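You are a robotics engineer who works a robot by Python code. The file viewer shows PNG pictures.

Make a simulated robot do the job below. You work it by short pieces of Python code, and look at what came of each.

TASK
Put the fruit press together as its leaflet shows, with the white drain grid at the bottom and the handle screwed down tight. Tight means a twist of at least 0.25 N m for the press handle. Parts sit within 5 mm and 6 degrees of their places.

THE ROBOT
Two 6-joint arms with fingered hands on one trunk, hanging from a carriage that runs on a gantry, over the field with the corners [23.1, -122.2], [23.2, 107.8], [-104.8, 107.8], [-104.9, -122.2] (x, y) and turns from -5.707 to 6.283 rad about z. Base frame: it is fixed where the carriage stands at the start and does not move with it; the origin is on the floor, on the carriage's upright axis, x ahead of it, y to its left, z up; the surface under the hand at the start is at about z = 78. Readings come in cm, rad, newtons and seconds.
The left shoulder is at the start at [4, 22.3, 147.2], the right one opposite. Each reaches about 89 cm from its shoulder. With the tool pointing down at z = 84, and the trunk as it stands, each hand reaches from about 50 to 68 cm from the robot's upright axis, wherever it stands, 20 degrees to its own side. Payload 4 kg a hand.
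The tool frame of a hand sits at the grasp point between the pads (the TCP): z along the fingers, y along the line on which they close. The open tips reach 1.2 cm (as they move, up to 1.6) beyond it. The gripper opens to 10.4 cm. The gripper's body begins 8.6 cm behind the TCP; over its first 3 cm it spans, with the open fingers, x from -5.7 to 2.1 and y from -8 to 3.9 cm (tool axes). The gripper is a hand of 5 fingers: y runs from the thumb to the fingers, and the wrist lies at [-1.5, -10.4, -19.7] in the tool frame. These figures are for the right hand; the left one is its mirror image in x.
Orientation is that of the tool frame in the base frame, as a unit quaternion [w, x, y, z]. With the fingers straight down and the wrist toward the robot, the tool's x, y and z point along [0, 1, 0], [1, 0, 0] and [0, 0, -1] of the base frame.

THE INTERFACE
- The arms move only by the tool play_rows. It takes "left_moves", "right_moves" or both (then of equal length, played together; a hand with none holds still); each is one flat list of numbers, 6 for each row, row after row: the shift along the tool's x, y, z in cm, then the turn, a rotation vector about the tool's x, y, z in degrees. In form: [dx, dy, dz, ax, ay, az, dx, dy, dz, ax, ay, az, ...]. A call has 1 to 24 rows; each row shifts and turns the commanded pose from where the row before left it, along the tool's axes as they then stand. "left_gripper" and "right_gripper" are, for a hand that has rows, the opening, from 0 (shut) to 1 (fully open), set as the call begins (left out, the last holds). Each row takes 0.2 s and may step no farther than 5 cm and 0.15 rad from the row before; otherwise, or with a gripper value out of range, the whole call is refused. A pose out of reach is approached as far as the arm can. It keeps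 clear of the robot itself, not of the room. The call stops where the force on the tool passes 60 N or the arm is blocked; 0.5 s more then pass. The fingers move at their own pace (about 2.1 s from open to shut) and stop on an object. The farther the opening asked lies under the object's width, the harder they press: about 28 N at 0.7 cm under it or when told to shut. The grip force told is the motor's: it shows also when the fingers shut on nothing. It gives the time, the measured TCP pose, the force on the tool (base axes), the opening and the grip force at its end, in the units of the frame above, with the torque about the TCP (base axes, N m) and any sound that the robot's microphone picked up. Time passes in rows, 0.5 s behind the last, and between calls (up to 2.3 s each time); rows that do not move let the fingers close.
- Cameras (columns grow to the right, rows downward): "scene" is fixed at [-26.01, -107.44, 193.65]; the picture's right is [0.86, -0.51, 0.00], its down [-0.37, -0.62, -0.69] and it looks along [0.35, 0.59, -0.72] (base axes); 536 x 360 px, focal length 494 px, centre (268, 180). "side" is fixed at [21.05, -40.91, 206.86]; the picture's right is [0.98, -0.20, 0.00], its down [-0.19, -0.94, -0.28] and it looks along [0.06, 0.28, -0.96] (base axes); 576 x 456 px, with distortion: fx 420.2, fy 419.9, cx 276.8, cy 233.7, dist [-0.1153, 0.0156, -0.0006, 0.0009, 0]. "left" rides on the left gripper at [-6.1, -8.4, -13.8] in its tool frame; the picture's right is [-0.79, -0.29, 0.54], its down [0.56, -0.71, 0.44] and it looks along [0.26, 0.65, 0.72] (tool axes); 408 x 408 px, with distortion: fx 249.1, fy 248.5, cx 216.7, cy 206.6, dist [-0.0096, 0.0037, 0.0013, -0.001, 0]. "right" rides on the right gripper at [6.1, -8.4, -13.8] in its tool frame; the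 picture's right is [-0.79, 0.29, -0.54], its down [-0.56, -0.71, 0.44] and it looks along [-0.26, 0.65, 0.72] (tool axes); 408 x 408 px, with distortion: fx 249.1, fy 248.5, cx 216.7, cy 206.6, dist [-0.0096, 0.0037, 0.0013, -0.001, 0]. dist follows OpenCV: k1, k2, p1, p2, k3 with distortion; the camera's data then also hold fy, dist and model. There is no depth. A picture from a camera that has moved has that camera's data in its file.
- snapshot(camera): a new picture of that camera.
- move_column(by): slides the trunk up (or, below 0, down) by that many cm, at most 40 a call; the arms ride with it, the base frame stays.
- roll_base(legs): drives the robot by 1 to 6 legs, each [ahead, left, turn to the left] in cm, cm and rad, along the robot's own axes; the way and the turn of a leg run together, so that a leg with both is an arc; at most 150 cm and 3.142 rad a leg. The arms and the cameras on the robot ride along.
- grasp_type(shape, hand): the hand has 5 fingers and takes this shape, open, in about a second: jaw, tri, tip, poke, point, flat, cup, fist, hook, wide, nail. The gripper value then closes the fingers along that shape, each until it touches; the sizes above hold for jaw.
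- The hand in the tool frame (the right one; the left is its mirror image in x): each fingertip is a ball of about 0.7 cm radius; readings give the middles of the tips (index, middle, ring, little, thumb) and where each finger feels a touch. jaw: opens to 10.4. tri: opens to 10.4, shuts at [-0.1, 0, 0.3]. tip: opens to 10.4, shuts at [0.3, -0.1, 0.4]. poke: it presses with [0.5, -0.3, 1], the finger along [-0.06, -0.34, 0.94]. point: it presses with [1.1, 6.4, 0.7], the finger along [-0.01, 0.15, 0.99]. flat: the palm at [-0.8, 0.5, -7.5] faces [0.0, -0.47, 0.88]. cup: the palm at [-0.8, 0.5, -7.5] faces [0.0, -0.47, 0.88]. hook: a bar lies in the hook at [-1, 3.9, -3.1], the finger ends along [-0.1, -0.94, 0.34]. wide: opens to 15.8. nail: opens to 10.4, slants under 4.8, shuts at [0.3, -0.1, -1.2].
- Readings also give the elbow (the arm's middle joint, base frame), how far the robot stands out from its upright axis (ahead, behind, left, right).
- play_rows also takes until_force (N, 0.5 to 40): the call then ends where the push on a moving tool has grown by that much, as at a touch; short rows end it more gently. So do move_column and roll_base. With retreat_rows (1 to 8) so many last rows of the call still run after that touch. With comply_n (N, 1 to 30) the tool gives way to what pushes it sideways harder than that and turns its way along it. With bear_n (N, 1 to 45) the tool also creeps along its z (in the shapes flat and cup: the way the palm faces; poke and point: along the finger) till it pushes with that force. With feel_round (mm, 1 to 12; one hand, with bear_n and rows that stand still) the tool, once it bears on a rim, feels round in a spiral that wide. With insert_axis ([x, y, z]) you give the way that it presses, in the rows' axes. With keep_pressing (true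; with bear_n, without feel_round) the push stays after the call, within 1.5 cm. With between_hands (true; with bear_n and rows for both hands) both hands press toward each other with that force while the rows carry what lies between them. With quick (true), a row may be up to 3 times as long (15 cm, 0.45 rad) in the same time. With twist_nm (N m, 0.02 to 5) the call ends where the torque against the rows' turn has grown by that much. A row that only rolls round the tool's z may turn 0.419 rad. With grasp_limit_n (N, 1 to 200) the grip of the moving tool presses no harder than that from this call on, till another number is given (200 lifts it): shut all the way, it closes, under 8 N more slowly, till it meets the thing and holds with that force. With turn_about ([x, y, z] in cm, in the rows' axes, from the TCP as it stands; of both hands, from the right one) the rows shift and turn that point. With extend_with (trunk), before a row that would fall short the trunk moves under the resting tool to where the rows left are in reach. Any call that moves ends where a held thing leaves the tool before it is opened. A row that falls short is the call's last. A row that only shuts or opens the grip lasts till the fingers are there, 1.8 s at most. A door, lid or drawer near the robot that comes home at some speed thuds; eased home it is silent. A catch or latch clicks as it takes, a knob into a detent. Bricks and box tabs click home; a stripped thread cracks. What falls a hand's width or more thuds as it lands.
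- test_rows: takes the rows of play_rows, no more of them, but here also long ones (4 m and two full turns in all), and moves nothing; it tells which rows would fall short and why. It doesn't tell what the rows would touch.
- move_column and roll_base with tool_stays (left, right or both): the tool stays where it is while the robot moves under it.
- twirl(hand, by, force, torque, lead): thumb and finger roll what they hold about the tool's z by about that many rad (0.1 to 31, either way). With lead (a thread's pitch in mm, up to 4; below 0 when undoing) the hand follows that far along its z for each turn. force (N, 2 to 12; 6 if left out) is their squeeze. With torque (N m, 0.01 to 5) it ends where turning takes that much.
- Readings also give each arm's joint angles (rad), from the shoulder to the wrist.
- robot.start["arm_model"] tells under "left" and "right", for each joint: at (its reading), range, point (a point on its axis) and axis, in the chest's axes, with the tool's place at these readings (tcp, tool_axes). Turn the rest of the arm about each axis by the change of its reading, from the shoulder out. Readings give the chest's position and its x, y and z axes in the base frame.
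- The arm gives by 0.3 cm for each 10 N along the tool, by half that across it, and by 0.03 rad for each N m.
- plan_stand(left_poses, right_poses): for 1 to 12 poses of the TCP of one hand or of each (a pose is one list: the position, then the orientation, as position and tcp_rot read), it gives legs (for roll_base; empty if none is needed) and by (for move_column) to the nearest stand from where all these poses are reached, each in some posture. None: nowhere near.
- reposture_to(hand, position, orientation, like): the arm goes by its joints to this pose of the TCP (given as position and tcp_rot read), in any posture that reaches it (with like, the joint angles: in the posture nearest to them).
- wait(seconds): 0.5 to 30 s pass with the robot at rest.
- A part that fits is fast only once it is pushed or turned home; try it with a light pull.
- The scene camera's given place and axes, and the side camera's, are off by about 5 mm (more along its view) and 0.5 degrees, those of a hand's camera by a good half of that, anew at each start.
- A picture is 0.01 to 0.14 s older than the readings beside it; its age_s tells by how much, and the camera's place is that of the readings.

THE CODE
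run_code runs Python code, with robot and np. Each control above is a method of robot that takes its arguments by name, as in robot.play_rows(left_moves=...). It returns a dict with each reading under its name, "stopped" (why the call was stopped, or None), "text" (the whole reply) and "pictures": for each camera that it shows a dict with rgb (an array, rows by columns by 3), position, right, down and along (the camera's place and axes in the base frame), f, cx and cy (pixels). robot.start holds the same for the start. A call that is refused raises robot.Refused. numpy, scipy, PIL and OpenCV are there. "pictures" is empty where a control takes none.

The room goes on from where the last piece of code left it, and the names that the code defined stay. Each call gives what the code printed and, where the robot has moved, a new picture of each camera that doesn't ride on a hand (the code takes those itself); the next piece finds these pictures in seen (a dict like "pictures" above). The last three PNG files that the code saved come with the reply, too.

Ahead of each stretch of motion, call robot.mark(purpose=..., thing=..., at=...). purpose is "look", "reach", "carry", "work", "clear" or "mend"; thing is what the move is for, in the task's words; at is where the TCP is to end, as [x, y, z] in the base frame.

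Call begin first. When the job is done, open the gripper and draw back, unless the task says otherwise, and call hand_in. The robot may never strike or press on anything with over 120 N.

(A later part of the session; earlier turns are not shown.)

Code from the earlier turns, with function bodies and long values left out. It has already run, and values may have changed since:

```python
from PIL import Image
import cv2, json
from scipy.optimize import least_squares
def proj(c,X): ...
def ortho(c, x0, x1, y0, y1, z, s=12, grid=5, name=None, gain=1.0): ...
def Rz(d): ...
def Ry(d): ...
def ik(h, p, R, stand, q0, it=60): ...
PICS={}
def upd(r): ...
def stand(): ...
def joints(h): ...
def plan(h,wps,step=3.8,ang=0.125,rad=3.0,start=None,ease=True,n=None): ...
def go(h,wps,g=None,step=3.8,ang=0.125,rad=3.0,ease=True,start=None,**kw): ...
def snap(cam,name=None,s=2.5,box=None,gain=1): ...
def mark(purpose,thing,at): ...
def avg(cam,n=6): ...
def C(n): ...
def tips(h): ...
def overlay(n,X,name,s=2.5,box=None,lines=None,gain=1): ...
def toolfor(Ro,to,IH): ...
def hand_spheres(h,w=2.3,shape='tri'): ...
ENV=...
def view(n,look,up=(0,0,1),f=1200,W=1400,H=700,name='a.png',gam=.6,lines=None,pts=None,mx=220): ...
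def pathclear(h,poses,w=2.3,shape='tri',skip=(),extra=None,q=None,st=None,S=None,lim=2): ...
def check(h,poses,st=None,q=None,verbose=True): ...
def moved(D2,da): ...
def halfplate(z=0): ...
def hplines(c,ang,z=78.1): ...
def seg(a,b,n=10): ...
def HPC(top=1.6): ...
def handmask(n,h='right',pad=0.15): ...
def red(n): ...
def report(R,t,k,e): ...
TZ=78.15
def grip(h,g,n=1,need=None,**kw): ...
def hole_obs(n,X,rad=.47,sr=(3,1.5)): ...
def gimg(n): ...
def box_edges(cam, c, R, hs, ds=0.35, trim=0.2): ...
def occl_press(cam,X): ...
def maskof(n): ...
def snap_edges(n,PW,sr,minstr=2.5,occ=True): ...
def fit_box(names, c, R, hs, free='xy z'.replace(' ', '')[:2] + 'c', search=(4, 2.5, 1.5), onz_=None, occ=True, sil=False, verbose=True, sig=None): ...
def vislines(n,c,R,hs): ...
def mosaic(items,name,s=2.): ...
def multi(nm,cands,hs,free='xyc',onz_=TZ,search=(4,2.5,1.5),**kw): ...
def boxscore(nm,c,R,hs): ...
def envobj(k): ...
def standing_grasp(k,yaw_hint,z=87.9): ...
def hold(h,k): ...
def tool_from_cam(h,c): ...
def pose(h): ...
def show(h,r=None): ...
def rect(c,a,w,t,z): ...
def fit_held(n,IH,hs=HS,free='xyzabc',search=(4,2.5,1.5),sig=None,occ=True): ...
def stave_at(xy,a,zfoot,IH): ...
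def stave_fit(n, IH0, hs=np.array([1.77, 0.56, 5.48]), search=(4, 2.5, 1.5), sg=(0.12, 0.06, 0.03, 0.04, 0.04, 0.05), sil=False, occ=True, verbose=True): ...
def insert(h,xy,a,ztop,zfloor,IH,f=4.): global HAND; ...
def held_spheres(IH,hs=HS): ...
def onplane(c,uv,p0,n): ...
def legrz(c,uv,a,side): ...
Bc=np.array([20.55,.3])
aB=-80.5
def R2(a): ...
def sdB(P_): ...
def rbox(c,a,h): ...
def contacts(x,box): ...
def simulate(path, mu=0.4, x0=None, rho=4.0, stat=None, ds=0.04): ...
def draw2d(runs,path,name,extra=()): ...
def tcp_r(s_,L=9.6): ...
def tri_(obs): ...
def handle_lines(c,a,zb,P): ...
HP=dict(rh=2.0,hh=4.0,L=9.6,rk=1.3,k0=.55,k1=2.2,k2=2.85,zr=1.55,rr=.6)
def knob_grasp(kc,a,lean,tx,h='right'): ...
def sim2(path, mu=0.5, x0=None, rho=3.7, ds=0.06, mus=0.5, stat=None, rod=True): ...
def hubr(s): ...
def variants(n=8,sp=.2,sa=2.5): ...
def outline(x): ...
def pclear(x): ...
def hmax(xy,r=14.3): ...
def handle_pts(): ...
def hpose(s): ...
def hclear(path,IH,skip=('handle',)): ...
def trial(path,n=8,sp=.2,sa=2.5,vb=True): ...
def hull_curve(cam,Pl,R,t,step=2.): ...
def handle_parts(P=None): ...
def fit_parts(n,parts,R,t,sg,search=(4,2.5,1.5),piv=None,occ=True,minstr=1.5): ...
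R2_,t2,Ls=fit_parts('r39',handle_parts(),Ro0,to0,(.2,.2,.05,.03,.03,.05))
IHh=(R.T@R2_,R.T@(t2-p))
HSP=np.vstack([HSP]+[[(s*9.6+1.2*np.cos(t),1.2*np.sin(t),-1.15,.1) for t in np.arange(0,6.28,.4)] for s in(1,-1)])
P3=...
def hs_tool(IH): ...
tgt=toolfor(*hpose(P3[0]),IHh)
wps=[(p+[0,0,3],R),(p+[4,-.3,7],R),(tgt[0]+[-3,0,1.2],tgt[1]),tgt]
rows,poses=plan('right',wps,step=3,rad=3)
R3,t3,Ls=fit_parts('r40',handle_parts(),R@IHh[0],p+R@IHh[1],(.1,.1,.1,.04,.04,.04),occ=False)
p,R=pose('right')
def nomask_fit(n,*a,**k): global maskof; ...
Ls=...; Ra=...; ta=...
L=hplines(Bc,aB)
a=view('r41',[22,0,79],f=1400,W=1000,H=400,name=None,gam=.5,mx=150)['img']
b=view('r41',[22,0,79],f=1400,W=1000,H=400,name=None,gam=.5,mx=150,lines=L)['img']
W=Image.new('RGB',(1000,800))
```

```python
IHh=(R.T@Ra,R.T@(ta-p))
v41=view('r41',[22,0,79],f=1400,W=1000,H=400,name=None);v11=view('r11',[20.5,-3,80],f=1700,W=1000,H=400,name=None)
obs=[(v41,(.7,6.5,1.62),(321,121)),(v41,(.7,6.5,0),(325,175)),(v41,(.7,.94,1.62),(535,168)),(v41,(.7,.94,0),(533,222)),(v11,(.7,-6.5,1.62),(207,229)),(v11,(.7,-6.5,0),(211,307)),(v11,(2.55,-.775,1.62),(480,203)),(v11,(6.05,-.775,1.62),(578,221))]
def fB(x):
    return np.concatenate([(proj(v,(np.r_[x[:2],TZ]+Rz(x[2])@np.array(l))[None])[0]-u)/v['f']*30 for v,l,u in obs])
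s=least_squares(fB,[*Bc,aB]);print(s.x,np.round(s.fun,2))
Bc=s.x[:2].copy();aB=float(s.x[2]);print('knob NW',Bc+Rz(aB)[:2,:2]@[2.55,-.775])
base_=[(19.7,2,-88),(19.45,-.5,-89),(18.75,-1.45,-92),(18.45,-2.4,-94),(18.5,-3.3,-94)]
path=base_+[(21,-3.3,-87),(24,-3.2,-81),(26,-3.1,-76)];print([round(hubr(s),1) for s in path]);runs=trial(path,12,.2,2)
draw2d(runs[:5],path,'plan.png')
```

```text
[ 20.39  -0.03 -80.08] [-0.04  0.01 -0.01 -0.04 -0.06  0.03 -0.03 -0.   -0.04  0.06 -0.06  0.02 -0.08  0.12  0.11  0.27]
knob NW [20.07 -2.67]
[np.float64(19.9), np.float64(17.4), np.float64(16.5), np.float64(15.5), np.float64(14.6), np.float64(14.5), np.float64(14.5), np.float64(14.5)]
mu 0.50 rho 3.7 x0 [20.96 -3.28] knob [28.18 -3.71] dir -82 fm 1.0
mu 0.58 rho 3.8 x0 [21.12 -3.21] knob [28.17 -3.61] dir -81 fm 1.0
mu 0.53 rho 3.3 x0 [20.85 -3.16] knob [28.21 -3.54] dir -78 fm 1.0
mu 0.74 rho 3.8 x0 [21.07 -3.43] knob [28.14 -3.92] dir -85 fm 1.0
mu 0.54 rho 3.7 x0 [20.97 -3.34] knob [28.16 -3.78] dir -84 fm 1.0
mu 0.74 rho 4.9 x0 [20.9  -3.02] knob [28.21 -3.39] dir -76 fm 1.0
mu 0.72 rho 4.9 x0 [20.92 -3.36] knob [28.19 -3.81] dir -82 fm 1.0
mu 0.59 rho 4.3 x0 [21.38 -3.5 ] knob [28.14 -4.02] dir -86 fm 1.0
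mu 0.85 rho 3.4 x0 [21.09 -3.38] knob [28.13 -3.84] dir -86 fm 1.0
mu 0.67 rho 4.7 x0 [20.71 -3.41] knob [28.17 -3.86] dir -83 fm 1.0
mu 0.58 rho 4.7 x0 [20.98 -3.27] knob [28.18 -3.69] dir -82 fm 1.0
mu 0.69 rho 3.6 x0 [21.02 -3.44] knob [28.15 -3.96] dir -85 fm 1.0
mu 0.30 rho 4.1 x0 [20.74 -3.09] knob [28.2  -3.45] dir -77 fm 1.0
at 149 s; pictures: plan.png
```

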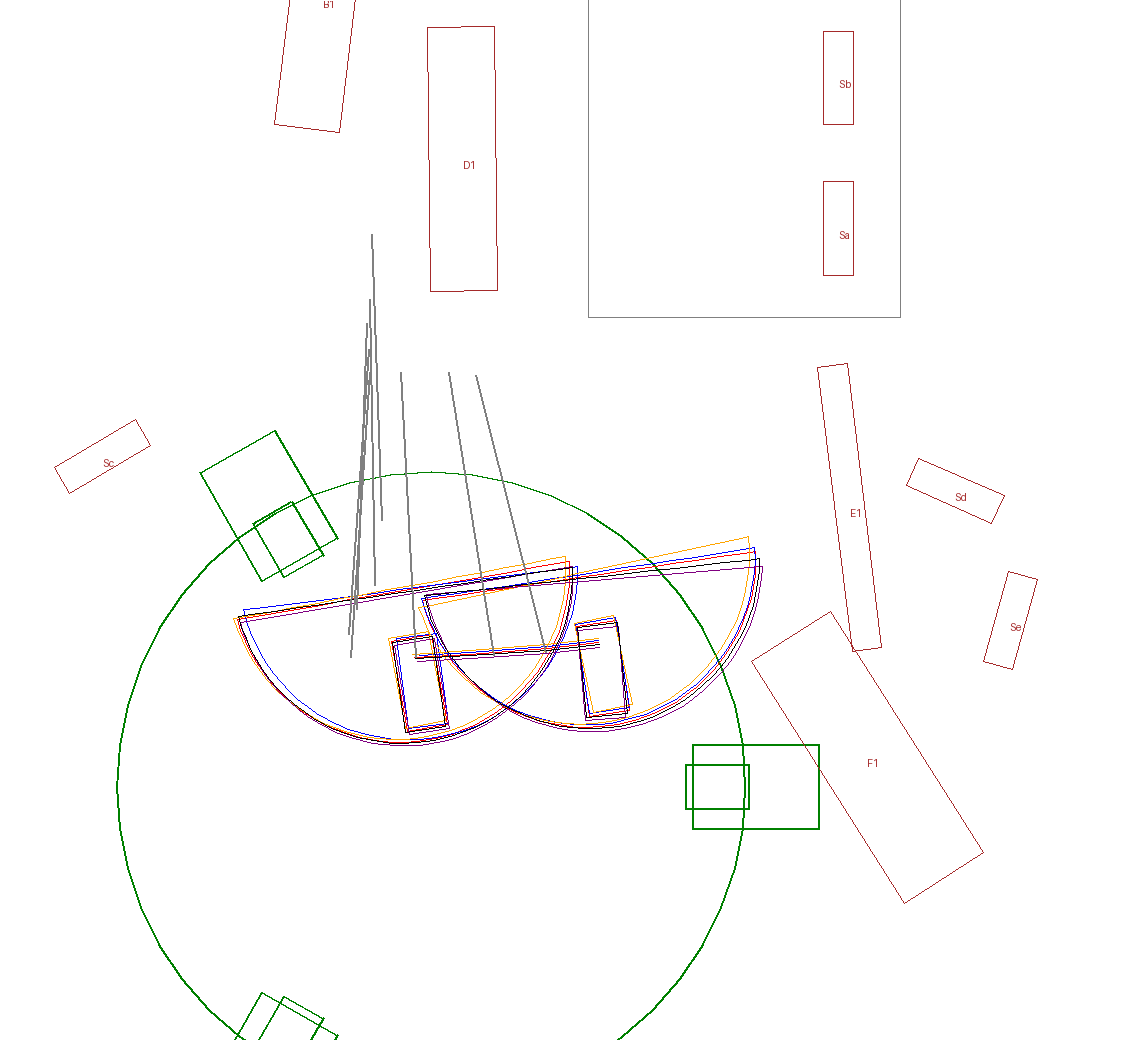

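```python
P3=[(19.9,8.5,84.1,-87.7,9.5),(19.7,6.0,81.9,-87.5,14),(19.65,2,81.6,-87.5,12.5),(19.45,-.5,81.5,-89,10.5),(18.75,-1.45,81.4,-92,9),(18.45,-2.4,81.4,-94,8.5),(18.5,-3.25,81.4,-94,8.2),(21,-3.2,81.45,-86,8.2),(23.5,-3.1,81.45,-80.5,8.2)]
hclear(P3,IHh)
W3=[toolfor(*hpose(s),IHh) for s in P3]
mark('work','press handle as a rake, sweeping the half plate out',W3[-1][0])
go('right',W3[1:3],step=1.2,ang=.05,rad=.8)
def hmeas(n):
    global IHh
    snap('right',n);p,R=pose('right');Ra,ta,Ls=nomask_fit(n,handle_parts(),R@IHh[0],p+R@IHh[1],(.1,.1,.1,.04,.04,.04),occ=True,search=(4,3,2,1.5));IHh=(R.T@Ra,R.T@(ta-p))
    print('front ball',ta+9.6*Ra[:,0],'heading %.1f pitch %.1f'%(np.degrees(np.arctan2(Ra[1,0],Ra[0,0])),-np.degrees(np.arcsin(Ra[2,0]))));return Ls
Ls=hmeas('r42');overlay('r42',None,'a.png',2.5,None,Ls+hplines(Bc,aB),1.8)
```

```text
[ 19.7   6.   81.9 -87.5  14. ] {'B1': (0.29, 'x-1'), 'D1': (0.32, 'x0')}
[ 19.65   2.    81.6  -87.5   12.5 ] {'D1': (0.28, 'x0'), 'B1': (0.29, 'x-1'), 'tray': (0.38, 'x10'), 'rim': (0.38, 'x10'), 'leg120': (0.82, 'x10')}
[ 19.45  -0.5   81.5  -89.    10.5 ] {'tray': (0.5, 'x10'), 'rim': (0.61, 'x5'), 'leg120': (0.39, 'x9'), 'D1': (0.33, 'x0'), 'h_D1': (1.18, 0), 'B1': (0.87, 'x-9')}
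[ 18.75  -1.45  81.4  -92.     9.  ] {'tray': (0.6, 'x10'), 'rim': (0.61, 'x5'), 'leg120': (0.38, 'x7'), 'D1': (0.82, 'x-1'), 'B1': (0.4, 'x-9')}
[ 18.45  -2.4   81.4  -94.     8.5 ] {'tray': (0.61, 'x4'), 'rim': (0.61, 'x4'), 'leg120': (0.21, 'x6'), 'B1': (0.4, 'x-9'), 'D1': (0.67, 'x-10'), 'h_rim': (1.09, 10)}
[ 18.5   -3.25  81.4  -94.     8.2 ] {'tray': (0.41, 'x2'), 'rim': (0.3, 'x2'), 'leg120': (0.21, 'x6'), 'D1': (0.57, 'x-10'), 'B1': (0.57, 'x-9'), 'h_rim': (0.71, 4), 'h_tray': (0.71, 4)}
[ 21.    -3.2   81.45 -86.     8.2 ] {'tray': (0.31, 'x2'), 'rim': (0.19, 'x2'), 'leg120': (0.31, 'x6'), 'D1': (0.57, 'x-10'), 'B1': (0.73, 'x-10'), 'h_tray': (0.71, 4), 'h_rim': (0.71, 4)}
[ 23.5   -3.1   81.45 -80.5    8.2 ] {'tray': (0.26, 'x2'), 'rim': (0.14, 'x2'), 'D1': (0.34, 'x-9'), 'B1': (0.73, 'x-10'), 'h_tray': (0.5, 16), 'h_rim': (0.34, 17)}
n 8 err 0.00 margin 0.59 maxstep 0.07 min|q5| 0.73 elbow 1.79 q [-0.35  0.54  0.    1.79  0.63 -0.73 -0.18]
right t 150.6 p [19.05 11.14 85.11] z [ 0.05  0.02 -1.  ] yaw 13.7 F [0.4, 0.5, -4.2] T [-0.03, 0.03, -0.01] w 3.05 g 22.1 stop 
    right_touch: [[0.68, 2.01, 0.36], [-0.83, 1.8, 0.28], -, -, [0.01, -1.83, 0.2]]
shift [-0.   -0.02  0.01] deg [-0.66 -0.32  0.15] n 272
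front ball [19.66  2.09 81.73] heading -86.9 pitch 12.0
at 151 s; pictures: scene, side, r42.png, a.png
```

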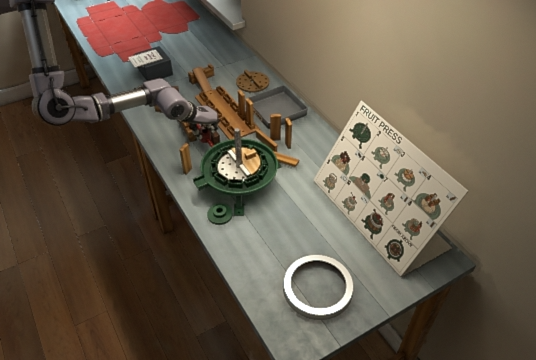

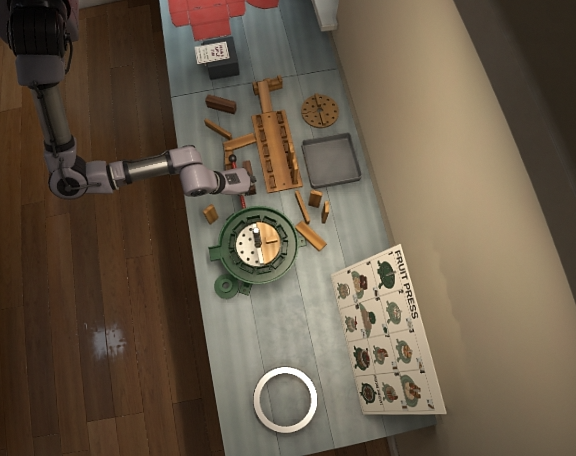

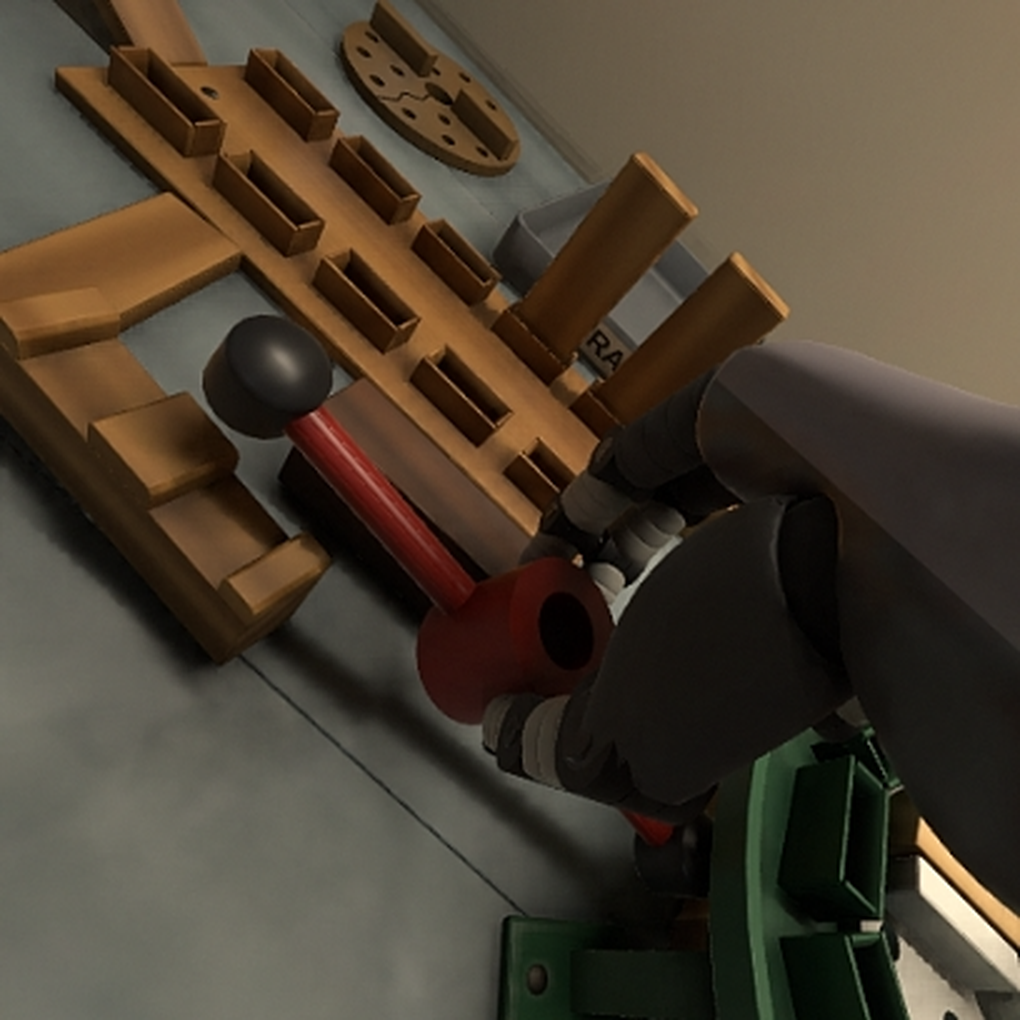

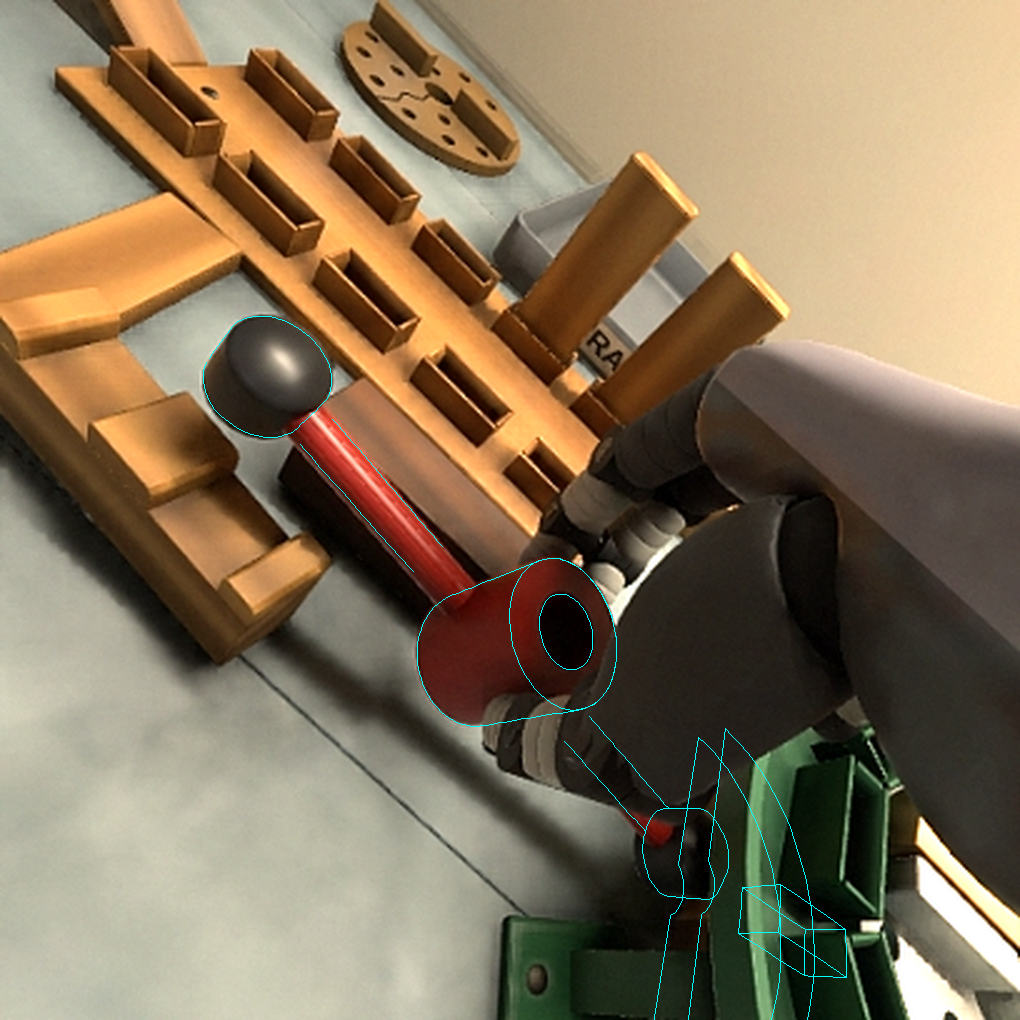

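```python
def creep(IH,deg): return (IH[0]@Ry(-deg),IH[1])
W3=[toolfor(*hpose(s),creep(IHh,.2+.15*i)) for i,s in enumerate(P3[3:])]
r=go('right',W3,step=.55,ang=.03,rad=.3,ease=False,until_force=5)
Ls=hmeas('r43');overlay('r43',None,'a.png',2.5,None,Ls,1.8)
```

```text
n 18 err 0.01 margin 0.73 maxstep 0.06 min|q5| 0.65 elbow 1.61 q [-0.22  0.63  0.    1.61  0.88 -0.74 -0.48]
right t 154.7 p [21.88  6.08 84.17] z [ 0.05 -0.02 -1.  ] yaw 20.1 F [-1.1, 0.3, -3.7] T [-0.01, -0.01, -0.02] w 3.0 g 21.3 stop 
    right_touch: [[0.63, 2.03, 0.44], [-0.82, 1.69, 0.31], -, -, [-0.05, -1.83, 0.3]]
shift [-0.03 -0.   -0.02] deg [-2.72 -1.12 -0.47] n 228
front ball [23.4  -3.06 81.67] heading -81.1 pitch 6.4
at 155 s; pictures: scene, side, r43.png, a.png
```

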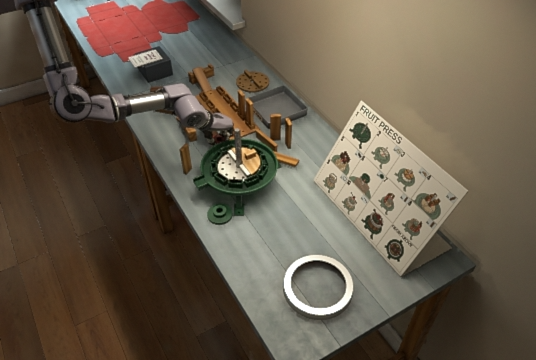

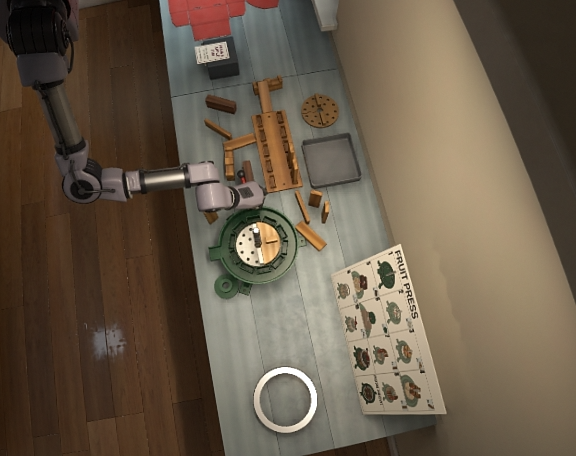

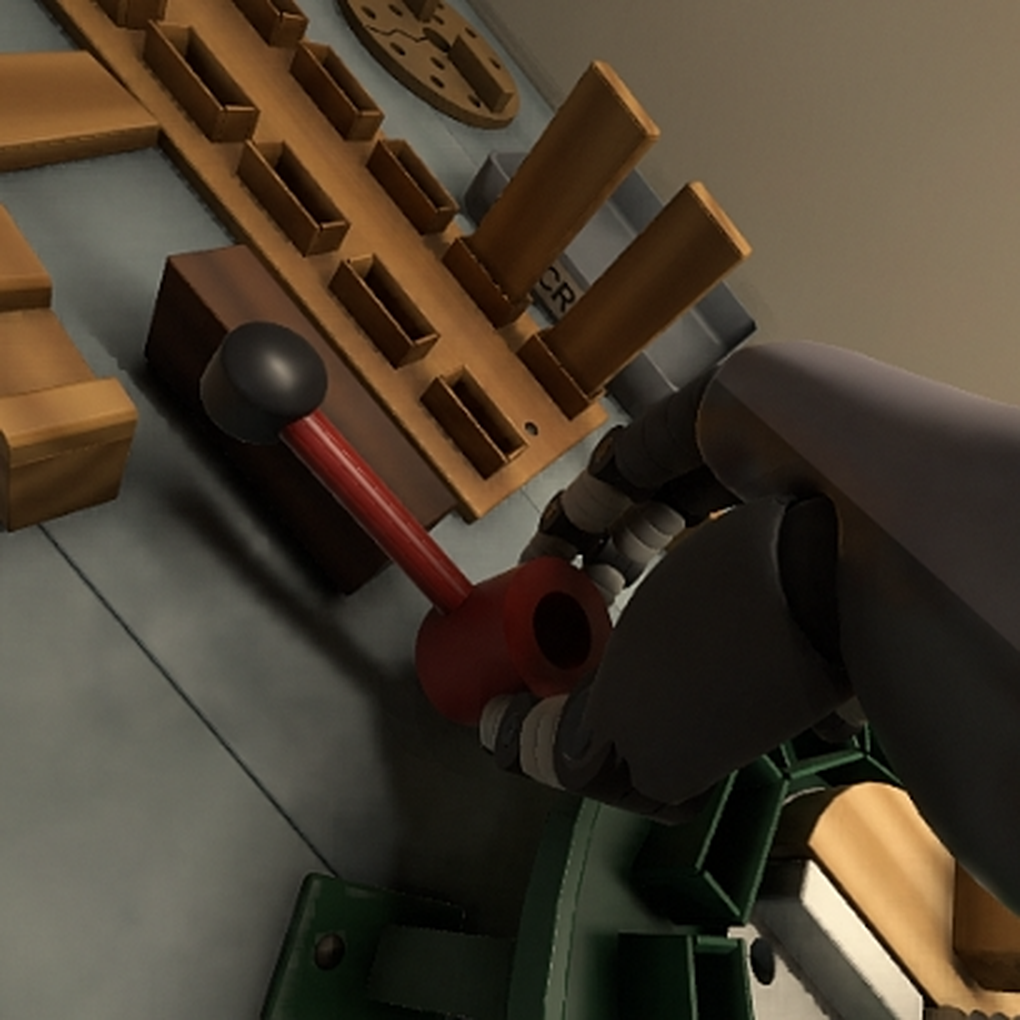

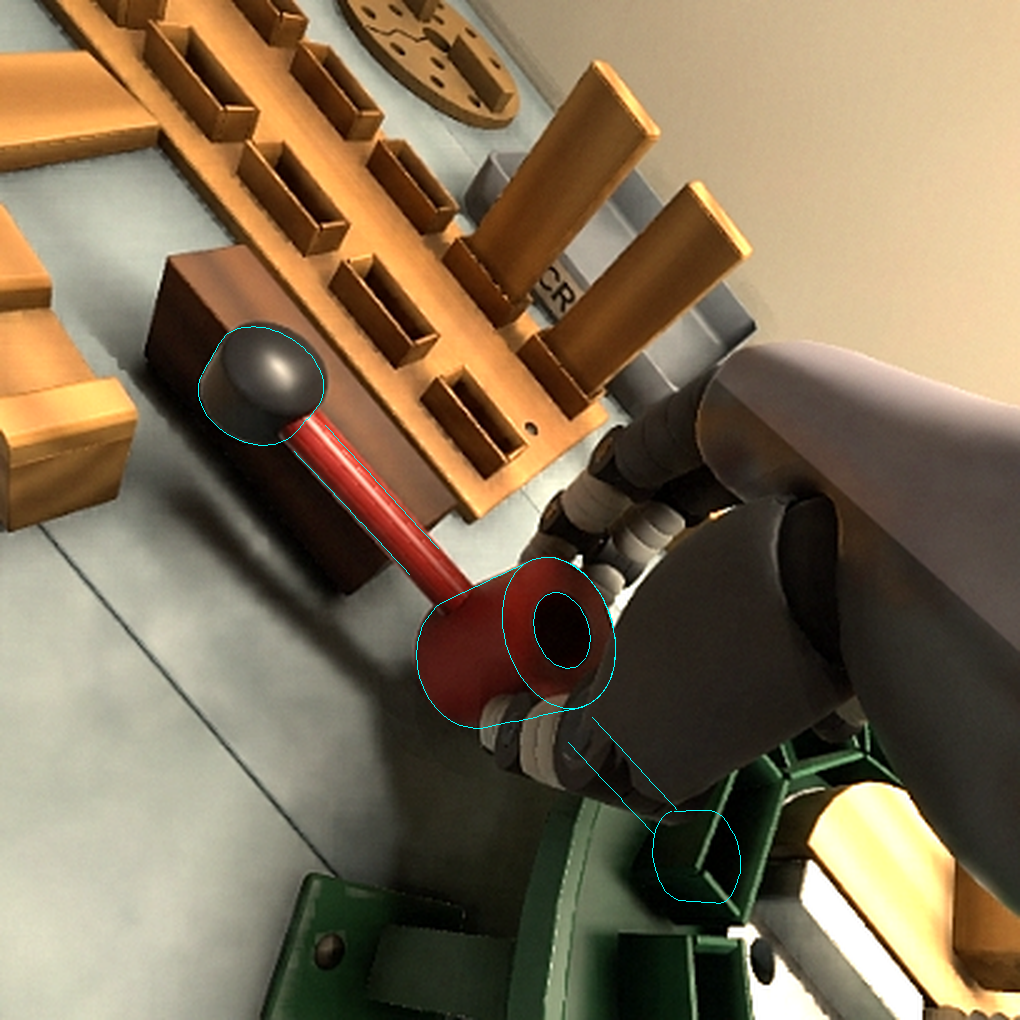

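```python
PICS['SD2']=avg('side',6);PICS['SC2']=avg('scene',6)
a=ortho(C('SD2'),18,42,-10,12,79.8,s=28,grid=2);b=ortho(C('SD17'),18,42,-10,12,79.8,s=28,grid=2)
W=Image.new('RGB',(a.width*2,a.height));W.paste(a,(0,0));W.paste(b,(a.width,0));W.save('a.png')
```

```text
at 155 s; pictures: a.png
```

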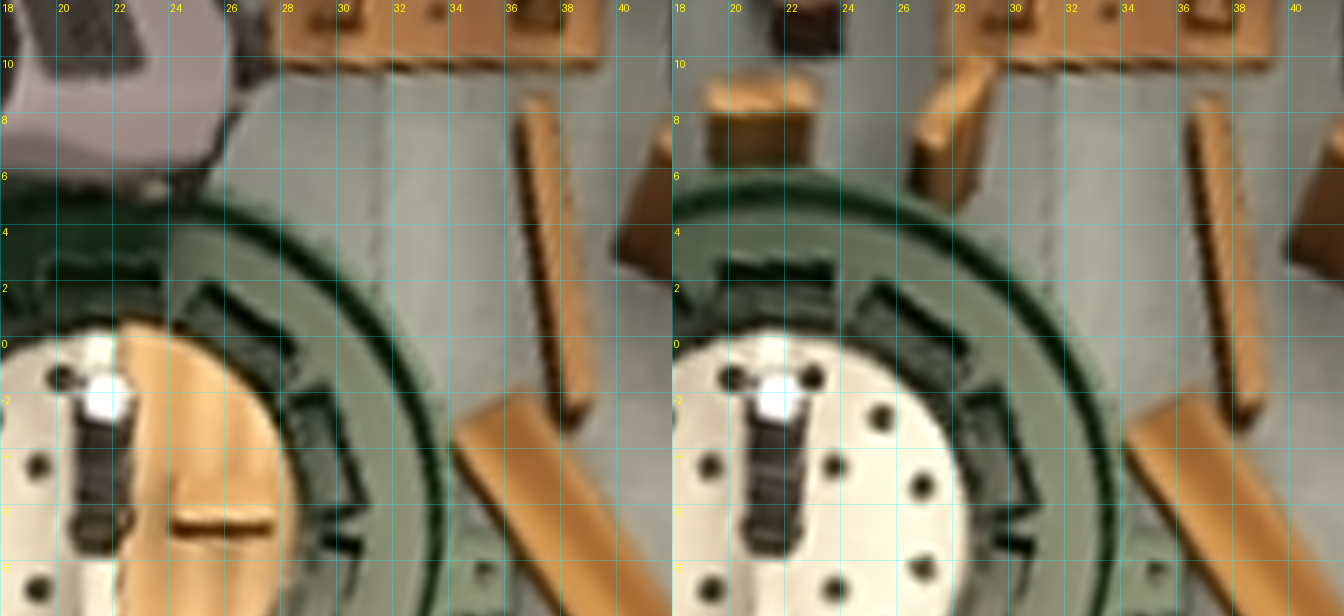

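```python
P4=[(23.4,-3.06,81.6,-81.1,6.9),(24.5,-3.05,81.45,-79.5,8.3),(25.9,-3.0,81.45,-77.5,8.5)]
hclear(P4,creep(IHh,.5))
path=base_+[(21,-3.2,-86),(23.4,-3.06,-81)]+[(s[0],s[1],s[3]) for s in P4[1:]];runs=trial(path,8,.2,2);print([pclear(r_[-1]) for r_ in runs[:4]])
```

```text
[ 24.5   -3.05  81.45 -79.5    8.3 ] {'tray': (0.32, 'x2'), 'rim': (0.2, 'x2'), 'D1': (0.07, 'x-9'), 'h_tray': (0.29, 16), 'h_rim': (-0.05, 17)}
[ 25.9   -3.    81.45 -77.5    8.5 ] {'tray': (0.32, 'x2'), 'rim': (0.2, 'x2'), 'D1': (0.29, 'x-8'), 'h_tray': (0.11, 16), 'h_rim': (-0.33, 17)}
mu 0.50 rho 3.7 x0 [20.96 -3.28] knob [28.09 -3.67] dir -82 fm 1.0
mu 0.58 rho 3.8 x0 [21.12 -3.21] knob [28.07 -3.58] dir -82 fm 1.0
mu 0.53 rho 3.3 x0 [20.85 -3.16] knob [28.12 -3.49] dir -78 fm 1.0
mu 0.74 rho 3.8 x0 [21.07 -3.43] knob [28.04 -3.88] dir -86 fm 1.0
mu 0.54 rho 3.7 x0 [20.97 -3.34] knob [28.06 -3.74] dir -84 fm 1.0
mu 0.74 rho 4.9 x0 [20.9  -3.02] knob [28.12 -3.34] dir -76 fm 1.0
mu 0.72 rho 4.9 x0 [20.92 -3.36] knob [28.09 -3.76] dir -82 fm 1.0
mu 0.59 rho 4.3 x0 [21.38 -3.5 ] knob [28.03 -3.99] dir -87 fm 1.0
mu 0.85 rho 3.4 x0 [21.09 -3.38] knob [28.02 -3.81] dir -87 fm 1.0
[{'E1': 3.3, 'F1': 1.1, 'rack': 8.7, 'D1': 11.3, 'foot0': 1.8}, {'E1': 3.3, 'F1': 1.1, 'rack': 8.6, 'D1': 11.2, 'foot0': 1.9}, {'E1': 3.5, 'F1': 1.4, 'rack': 8.1, 'D1': 11.2, 'foot0': 2.0}, {'E1': 3.1, 'F1': 0.8, 'rack': 9.3, 'D1': 11.4, 'foot0': 1.5}]
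at 155 s; pictures: none, as the robot has not moved
```

```python
def hcl(s,IH,keys=('tray','rim','sockets','D1','B1','leg120','leg0','Sc','Sa','rack','rackW','E1','F1','spindle','table')):
    Ro,to=hpose(s);X=to+HSP[:,:3]@Ro.T;p,R=toolfor(Ro,to,IH);S=hand_spheres('right',3.2,'tri');Y=p+S[:,:3]@R.T
    o={k:min(float((ENV[k](X)-HSP[:,3]).min()),float((ENV[k](Y)-S[:,3]).min())) for k in keys};k=min(o,key=o.get);return round(o[k],2),k
IHc=creep(IHh,.6)
for x in(24,25,26,27,28,29,30):
    row=[]
    for hd in(-100,-92,-85,-78,-70,-60,-50):
        for y in np.arange(-6.5,3,.1):
            if hcl((x,y,81.45,hd,9.5),IHc,('tray','rim','sockets'))[0]>=.18: break
        row.append('%d: %.1f'%(hd,y))
    print(x,row)
```

```text
24 ['-100: -3.5', '-92: -3.3', '-85: -3.1', '-78: -2.8', '-70: -2.2', '-60: -1.5', '-50: -0.5']
25 ['-100: -3.8', '-92: -3.5', '-85: -3.1', '-78: -2.6', '-70: -2.0', '-60: -1.2', '-50: -0.2']
26 ['-100: -4.1', '-92: -3.6', '-85: -3.1', '-78: -2.5', '-70: -1.9', '-60: -0.9', '-50: 0.2']
27 ['-100: -4.3', '-92: -3.7', '-85: -3.2', '-78: -2.6', '-70: -1.8', '-60: -0.8', '-50: 0.4']
28 ['-100: -4.7', '-92: -4.0', '-85: -3.3', '-78: -2.6', '-70: -1.8', '-60: -0.7', '-50: 0.5']
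29 ['-100: -5.1', '-92: -4.3', '-85: -3.6', '-78: -2.8', '-70: -1.9', '-60: -0.7', '-50: 0.6']
30 ['-100: -5.7', '-92: -4.7', '-85: -3.9', '-78: -3.0', '-70: -2.1', '-60: -0.8', '-50: 0.6']
at 155 s; pictures: none, as the robot has not moved
```

```python
pre_=base_+[(21,-3.2,-86),(23.4,-3.06,-81)]
V=variants(9,.2,2);X0=[sim2(pre_,**v)[0][-1] for v in V]
def trial2(path,X0=X0):
    runs=[]
    for v,x0 in zip(V,X0):
        tr,fm=sim2(path,v['mu'],x0,v['rho']);runs.append(tr)
    print(path[1:]);print('  '+' | '.join('%.1f,%.1f %.0f'%(*(t[-1,:2]+R2(t[-1,2])[:,0]),np.degrees(t[-1,2])) for t in runs));return runs
print([round(v['mu'],2) for v in V])
s0=(23.4,-3.06,-81)
for path in[[s0,(26.4,-1.7,-81)],[s0,(26.4,-1,-81)],[s0,(23.6,-3.4,-95),(26.4,-1.4,-90)],[s0,(24.5,-3.6,-97),(25.5,-3.7,-97),(27.5,-1.5,-90)],[s0,(23.3,-3.4,-97),(24.5,-3.3,-92),(26.5,-1.5,-92)]]: runs=trial2(path)
```

```text
[0.5, 0.58, 0.53, 0.74, 0.54, 0.74, 0.72, 0.59, 0.85, 0.67]
[(26.4, -1.7, -81)]
  28.5,-2.5 -86 | 28.5,-2.4 -85 | 28.6,-2.3 -83 | 28.5,-2.7 -90 | 28.5,-2.6 -88 | 28.6,-2.1 -78 | 28.6,-2.6 -85 | 28.5,-2.8 -90 | 28.4,-2.7 -91 | 28.5,-2.6 -86
[(26.4, -1, -81)]
  28.5,-2.0 -88 | 28.5,-1.8 -87 | 28.5,-1.7 -85 | 28.4,-2.0 -92 | 28.5,-2.1 -90 | 28.6,-1.5 -79 | 28.5,-1.9 -86 | 28.4,-2.3 -92 | 28.4,-2.0 -94 | 28.5,-1.9 -88
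[(23.6, -3.4, -95), (26.4, -1.4, -90)]
  28.5,-2.0 -85 | 28.5,-1.7 -84 | 28.5,-1.6 -80 | 28.5,-2.1 -89 | 28.5,-2.1 -87 | 28.5,-1.4 -77 | 28.5,-1.9 -84 | 28.5,-2.4 -89 | 28.5,-2.0 -90 | 28.5,-1.9 -85
[(24.5, -3.6, -97), (25.5, -3.7, -97), (27.5, -1.5, -90)]
  29.7,-2.8 -85 | 29.7,-2.7 -85 | 29.7,-2.3 -81 | 29.5,-3.2 -92 | 29.6,-3.1 -88 | 29.7,-1.7 -77 | 29.7,-2.7 -86 | 29.5,-3.5 -91 | 29.4,-3.3 -96 | 29.6,-2.9 -87
[(23.3, -3.4, -97), (24.5, -3.3, -92), (26.5, -1.5, -92)]
  28.7,-2.2 -83 | 28.6,-1.9 -83 | 28.7,-1.8 -79 | 28.6,-2.1 -87 | 28.6,-2.3 -85 | 28.6,-1.5 -76 | 28.6,-1.9 -83 | 28.6,-2.6 -88 | 28.6,-2.0 -88 | 28.6,-2.0 -84
at 155 s; pictures: none, as the robot has not moved
```

```python
P4=[(23.4,-3.06,81.6,-81.1,6.9),(23.6,-3.05,81.4,-84,9.8),(24.1,-3.1,81.4,-90,9.8),(26.4,-1.2,81.4,-93,10)]
for a,b in zip(P4[:-1],P4[1:]): print([hcl(np.array(a)+(np.array(b)-a)*t,creep(IHh,.4)) for t in(.33,.66,1)])
trial2([(s[0],s[1],s[3]) for s in P4])
W4=[toolfor(*hpose(s),creep(IHh,.2+.3*i)) for i,s in enumerate(P4[1:])]
mark('work','press handle as a rake, sweeping the half plate out',W4[-1][0])
r=go('right',W4,step=.6,ang=.05,rad=.3,ease=False,until_force=5)
Ls=hmeas('r44');PICS['SD3']=avg('side',6)
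ortho(C('SD3'),18,42,-10,12,79.8,s=36,grid=2,name='a.png')
```

```text
[(0.25, 'D1'), (0.23, 'rim'), (0.21, 'rim')]
[(0.26, 'rim'), (0.32, 'rim'), (0.34, 'tray')]
[(0.48, 'tray'), (0.62, 'tray'), (0.7, 'tray')]
[(23.6, -3.05, -84), (24.1, -3.1, -90), (26.4, -1.2, -93)]
  28.5,-2.7 -89 | 28.5,-2.4 -88 | 28.5,-2.3 -87 | 28.4,-2.6 -93 | 28.4,-2.7 -91 | 28.6,-1.9 -80 | 28.5,-2.4 -87 | 28.4,-3.0 -92 | 28.4,-2.5 -95 | 28.5,-2.4 -88
n 10 err 0.01 margin 0.90 maxstep 0.05 min|q5| 0.75 elbow 1.53 q [-0.07  0.5   0.    1.53  0.69 -0.8  -0.24]
right t 157.7 p [26.78  7.72 84.57] z [ 0.03  0.04 -1.  ] yaw 8.0 F [-0.6, 0.4, -3.2] T [-0.05, 0.0, 0.02] w 3.01 g 22.6 stop 
    right_touch: [[0.73, 2.0, 0.39], [-0.77, 1.7, 0.22], -, -, [-0.05, -1.76, 0.14]]
shift [ 0.   -0.02  0.01] deg [-0.24 -0.47  0.82] n 248
front ball [26.49 -1.39 81.49] heading -92.2 pitch 10.1
at 158 s; pictures: scene, side, r44.png, a.png
```

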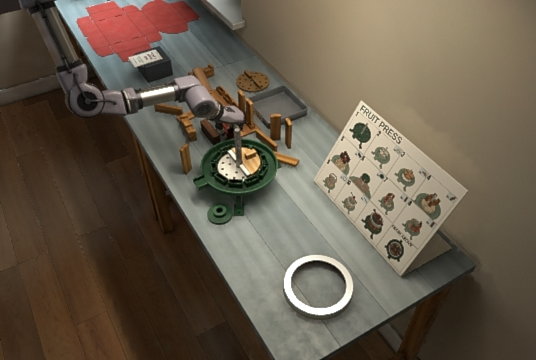

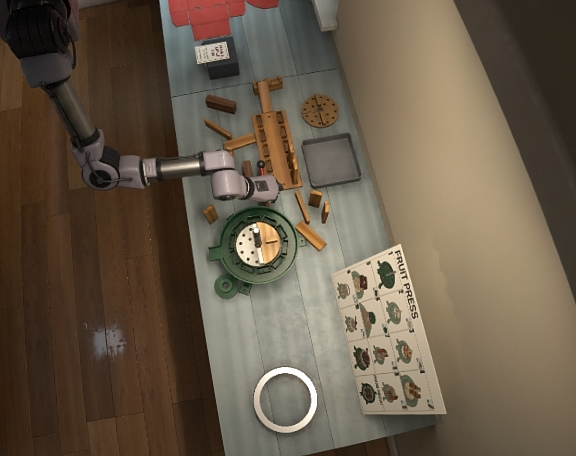

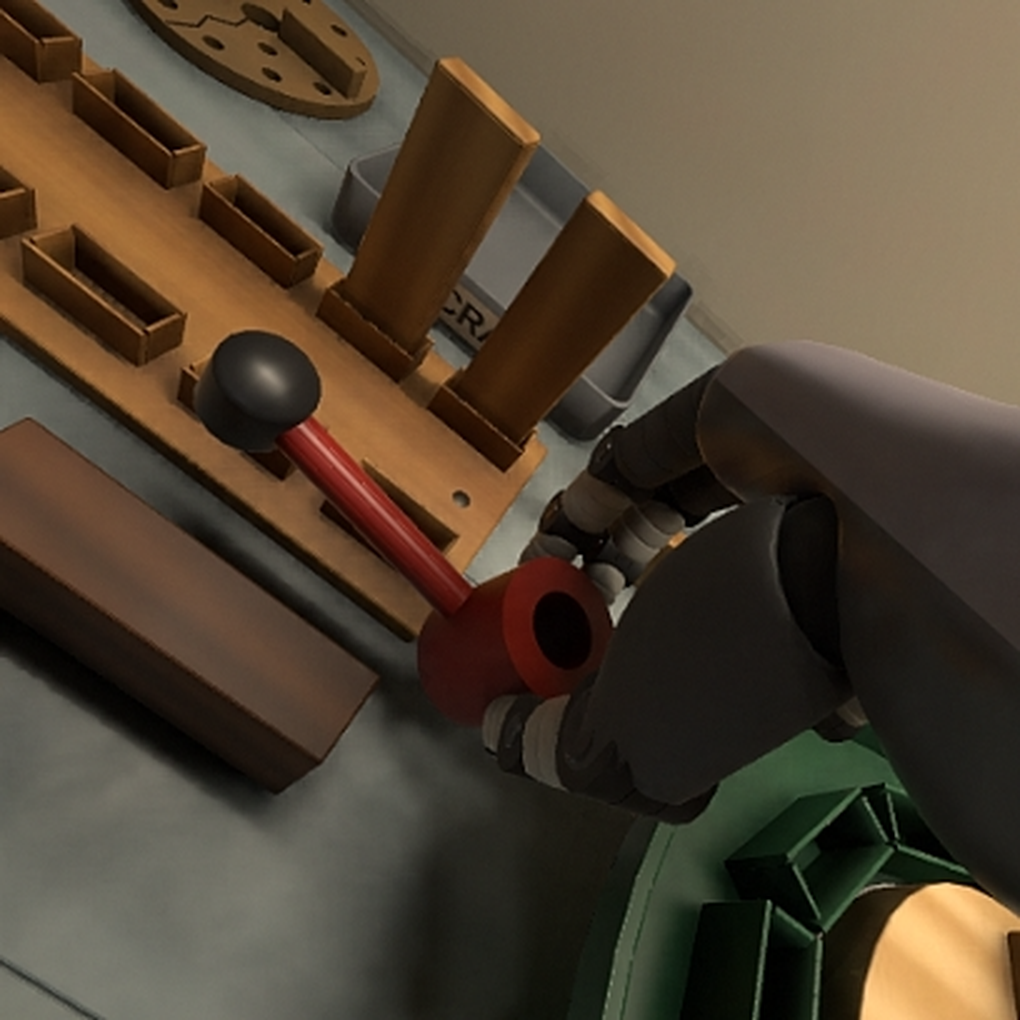

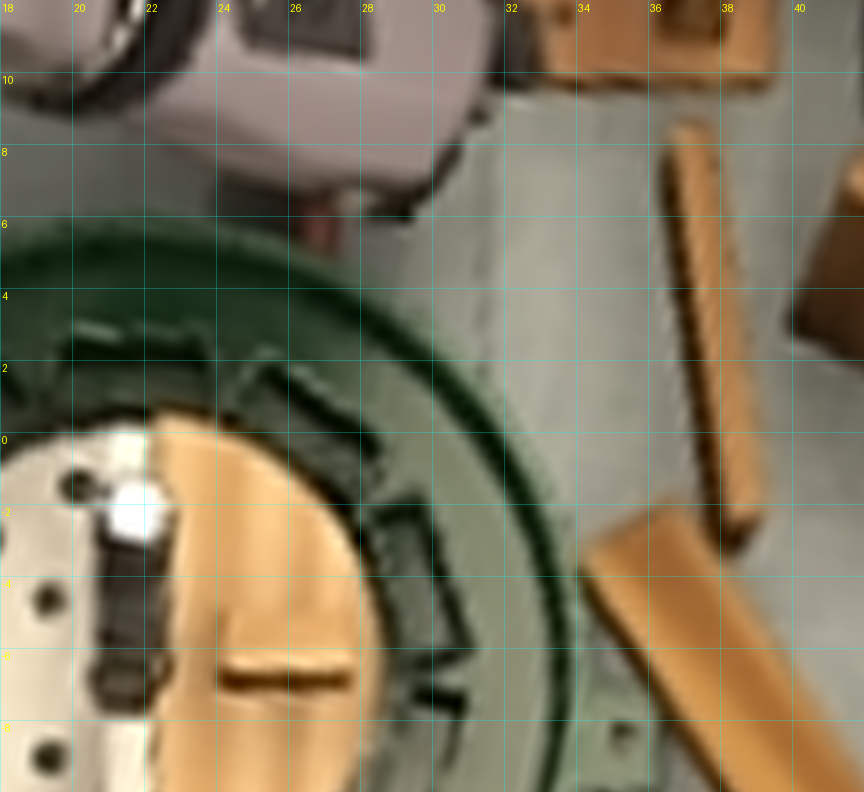

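```python
M44=np.zeros((408,408),np.uint8);cv2.fillPoly(M44,[np.array([(165,250),(205,215),(238,170),(290,135),(408,160),(408,375),(345,290),(290,312),(285,330),(295,360),(255,362),(245,325),(195,310),(165,280)])],1)
def campose(p,R,h='right'):
    c=dict(C('r44'));Rt0=PICS['r44']['tR'];tp=PICS['r44']['tp']
    for k in('right','down','along'): c[k]=R@Rt0.T@np.array(c[k])
    c['position']=p+R@Rt0.T@(c['position']-tp);return c
G_=np.array([(x,y,79.) for x in np.arange(16,31,1.) for y in np.arange(-7,1.1,1.)])
def visfrac(p,R,X=G_):
    c=campose(p,R);uv=proj(c,X);ok=(uv>2).all(1)&(uv<405).all(1);ok&=M44[np.clip(uv[:,1],0,407).astype(int),np.clip(uv[:,0],0,407).astype(int)]==0
    for t in np.linspace(.02,.7,60):
        Y=X+(c['position']-X)*t
        for k in('tray','rim','leg120','Sc','D1','B1'): ok&=ENV[k](Y)>0
    return ok
res=[]
for x in(10,15,20,25,29):
    for y in(18,22,26,30):
        for yaw in(-30,-20,-10,0,10):
            for pit in(5,-5):
                Ro=Rz(-102+yaw)@Ry(pit);p_,R_=toolfor(Ro,[x,y,85.3],IHh);res.append((round(visfrac(p_,R_).mean(),2),x,y,yaw,pit))
print(sorted(res)[::-1][:25]);print(sorted([r_ for r_ in res if r_[2]<=22])[::-1][:15])
```

```text
[(np.float64(0.87), 25, 30, -10, -5), (np.float64(0.85), 29, 30, -20, -5), (np.float64(0.77), 20, 30, 0, -5), (np.float64(0.72), 29, 30, -20, 5), (np.float64(0.72), 29, 26, -20, -5), (np.float64(0.71), 10, 30, 10, -5), (np.float64(0.7), 25, 26, -10, -5), (np.float64(0.7), 15, 30, 10, -5), (np.float64(0.67), 29, 26, -20, 5), (np.float64(0.65), 25, 30, -10, 5), (np.float64(0.64), 29, 30, -10, -5), (np.float64(0.63), 20, 26, 0, -5), (np.float64(0.62), 20, 30, 0, 5), (np.float64(0.62), 15, 30, 0, -5), (np.float64(0.6), 25, 26, -10, 5), (np.float64(0.6), 15, 26, 10, -5), (np.float64(0.59), 29, 26, -10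, -5), (np.float64(0.57), 20, 30, -10, -5), (np.float64(0.56), 25, 30, -20, -5), (np.float64(0.56), 20, 26, 0, 5), (np.float64(0.55), 15, 30, 10, 5), (np.float64(0.5), 29, 22, -20, 5), (np.float64(0.5), 25, 30, 0, -5), (np.float64(0.5), 25, 26, 0, -5), (np.float64(0.5), 15, 26, 10, 5)]
[(np.float64(0.5), 29, 22, -20, 5), (np.float64(0.49), 29, 22, -20, -5), (np.float64(0.46), 25, 22, -10, 5), (np.float64(0.44), 29, 22, -10, -5), (np.float64(0.41), 25, 22, -10, -5), (np.float64(0.41), 20, 22, 0, 5), (np.float64(0.4), 20, 22, 10, -5), (np.float64(0.39), 29, 22, -10, 5), (np.float64(0.39), 25, 22, 0, -5), (np.float64(0.36), 25, 22, 0, 5), (np.float64(0.36), 15, 22, 10, 5), (np.float64(0.35), 29, 22, -30, 5), (np.float64(0.34), 29, 22, -30, -5), (np.float64(0.33), 20, 22, 10, 5), (np.float64(0.33), 20, 22, 0, -5)]
at 158 s; pictures: none, as the robot has not moved
```

```python
IHc=creep(IHh,.5)
Pw=[(26.49,-1.39,81.49,-92.2,10.1),(26.7,5.6,81.6,-93,11),(26,9,84.2,-95,8)]
for a,b in zip(Pw[:-1],Pw[1:]): print([hcl(np.array(a)+(np.array(b)-a)*t,IHc) for t in(.2,.4,.6,.8,1)])
look=toolfor(Rz(-106)@Ry(-3),[22.5,29,85.3],IHc);print(visfrac(*look).mean())
Ww=[toolfor(*hpose(s),IHc) for s in Pw[1:]]
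rows,poses=plan('right',Ww+[look],step=2.6,rad=1.5);pathclear('right',poses,3.2,extra=hs_tool(IHc));check('right',poses)
for dy in(0,5,8): print(dy,ik('right',*look,(-18.8,51+dy,141.2,0),joints('right'))[:3])
```

```text
[(0.59, 'tray'), (0.57, 'tray'), (0.55, 'tray'), (0.97, 'tray'), (1.13, 'D1')]
[(1.08, 'D1'), (1.05, 'D1'), (1.16, 'D1'), (1.39, 'D1'), (1.38, 'D1')]
0.762962962962963
clear {'table': (1.99, 'sph226', 'row0'), 'tray': (0.51, 'sph37', 'row1'), 'rim': (0.51, 'sph37', 'row1'), 'sockets': (1.08, 'sph37', 'row0'), 'D1': (0.68, 'sph239', 'row5'), 'rackW': (1.32, 'sph136', 'row1'), 'B1': (1.82, 'sph237', 'row10')}
n 11 err 0.00 margin 0.10 maxstep 0.16 min|q5| 0.82 elbow 1.55 q [-0.19 -0.31  0.    1.76 -0.51 -0.93  0.05]
0 (array([-0.19, -0.31,  0.  ,  1.76, -0.51, -0.93,  0.05]), 7.324096961526987e-05, 0.09561353509869064)
5 (array([-0.19, -0.15,  0.  ,  1.79, -0.37, -0.98,  0.07]), 0.00176769533391954, 0.25383936702599835)
8 (array([-0.19, -0.05,  0.  ,  1.8 , -0.28, -0.99,  0.09]), 0.00016558667508605982, 0.3525974603542949)
at 158 s; pictures: none, as the robot has not moved
```

```python
mark('look','half plate under the tray',look[0])
l0=(look[0]+[0,-9,0],look[1])
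rows,poses=plan('right',Ww+[l0],step=2.4,rad=1.5);pathclear('right',poses,3.2,extra=hs_tool(IHc))
go('right',Ww+[l0],step=2.4,rad=1.5)
r=upd(robot.roll_base(legs=[[0,9,0]]));print(stand(),r['stopped'])
Ls=hmeas('r45');PICS['r45'].update(rgb=avg('right',5)['rgb'])
view('r45',[22,-2,79],f=1700,W=1200,H=600,name='a.png',gam=.5,mx=150)
```

```text
clear {'table': (1.99, 'sph226', 'row0'), 'tray': (0.51, 'sph37', 'row1'), 'rim': (0.52, 'sph37', 'row1'), 'sockets': (1.06, 'sph37', 'row0'), 'D1': (0.92, 'sph201', 'row1'), 'rackW': (1.32, 'sph141', 'row1')}
n 9 err 0.00 margin 0.39 maxstep 0.21 min|q5| 0.81 elbow 1.55 q [-0.19 -0.02  0.    1.8  -0.26 -0.99  0.09]
right t 160.0 p [22.22 19.92 86.57] z [-0.03 -0.18 -0.98] yaw -5.5 F [0.6, 0.5, -4.7] T [-0.01, -0.01, 0.0] w 3.0 g 22.0 stop 
    right_touch: [[0.7, 1.95, 0.39], [-0.83, 1.7, 0.33], -, -, [0.09, -1.82, 0.28]]
(-18.94, 60.01, 141.16, -0.12032096010586951) None
shift [ 0.05  0.04 -0.1 ] deg [ 0.41 -0.12 -0.8 ] n 291
front ball [19.79 19.85 85.41] heading -106.5 pitch -1.9
at 161 s; pictures: scene, side, r45.png, a.png
```

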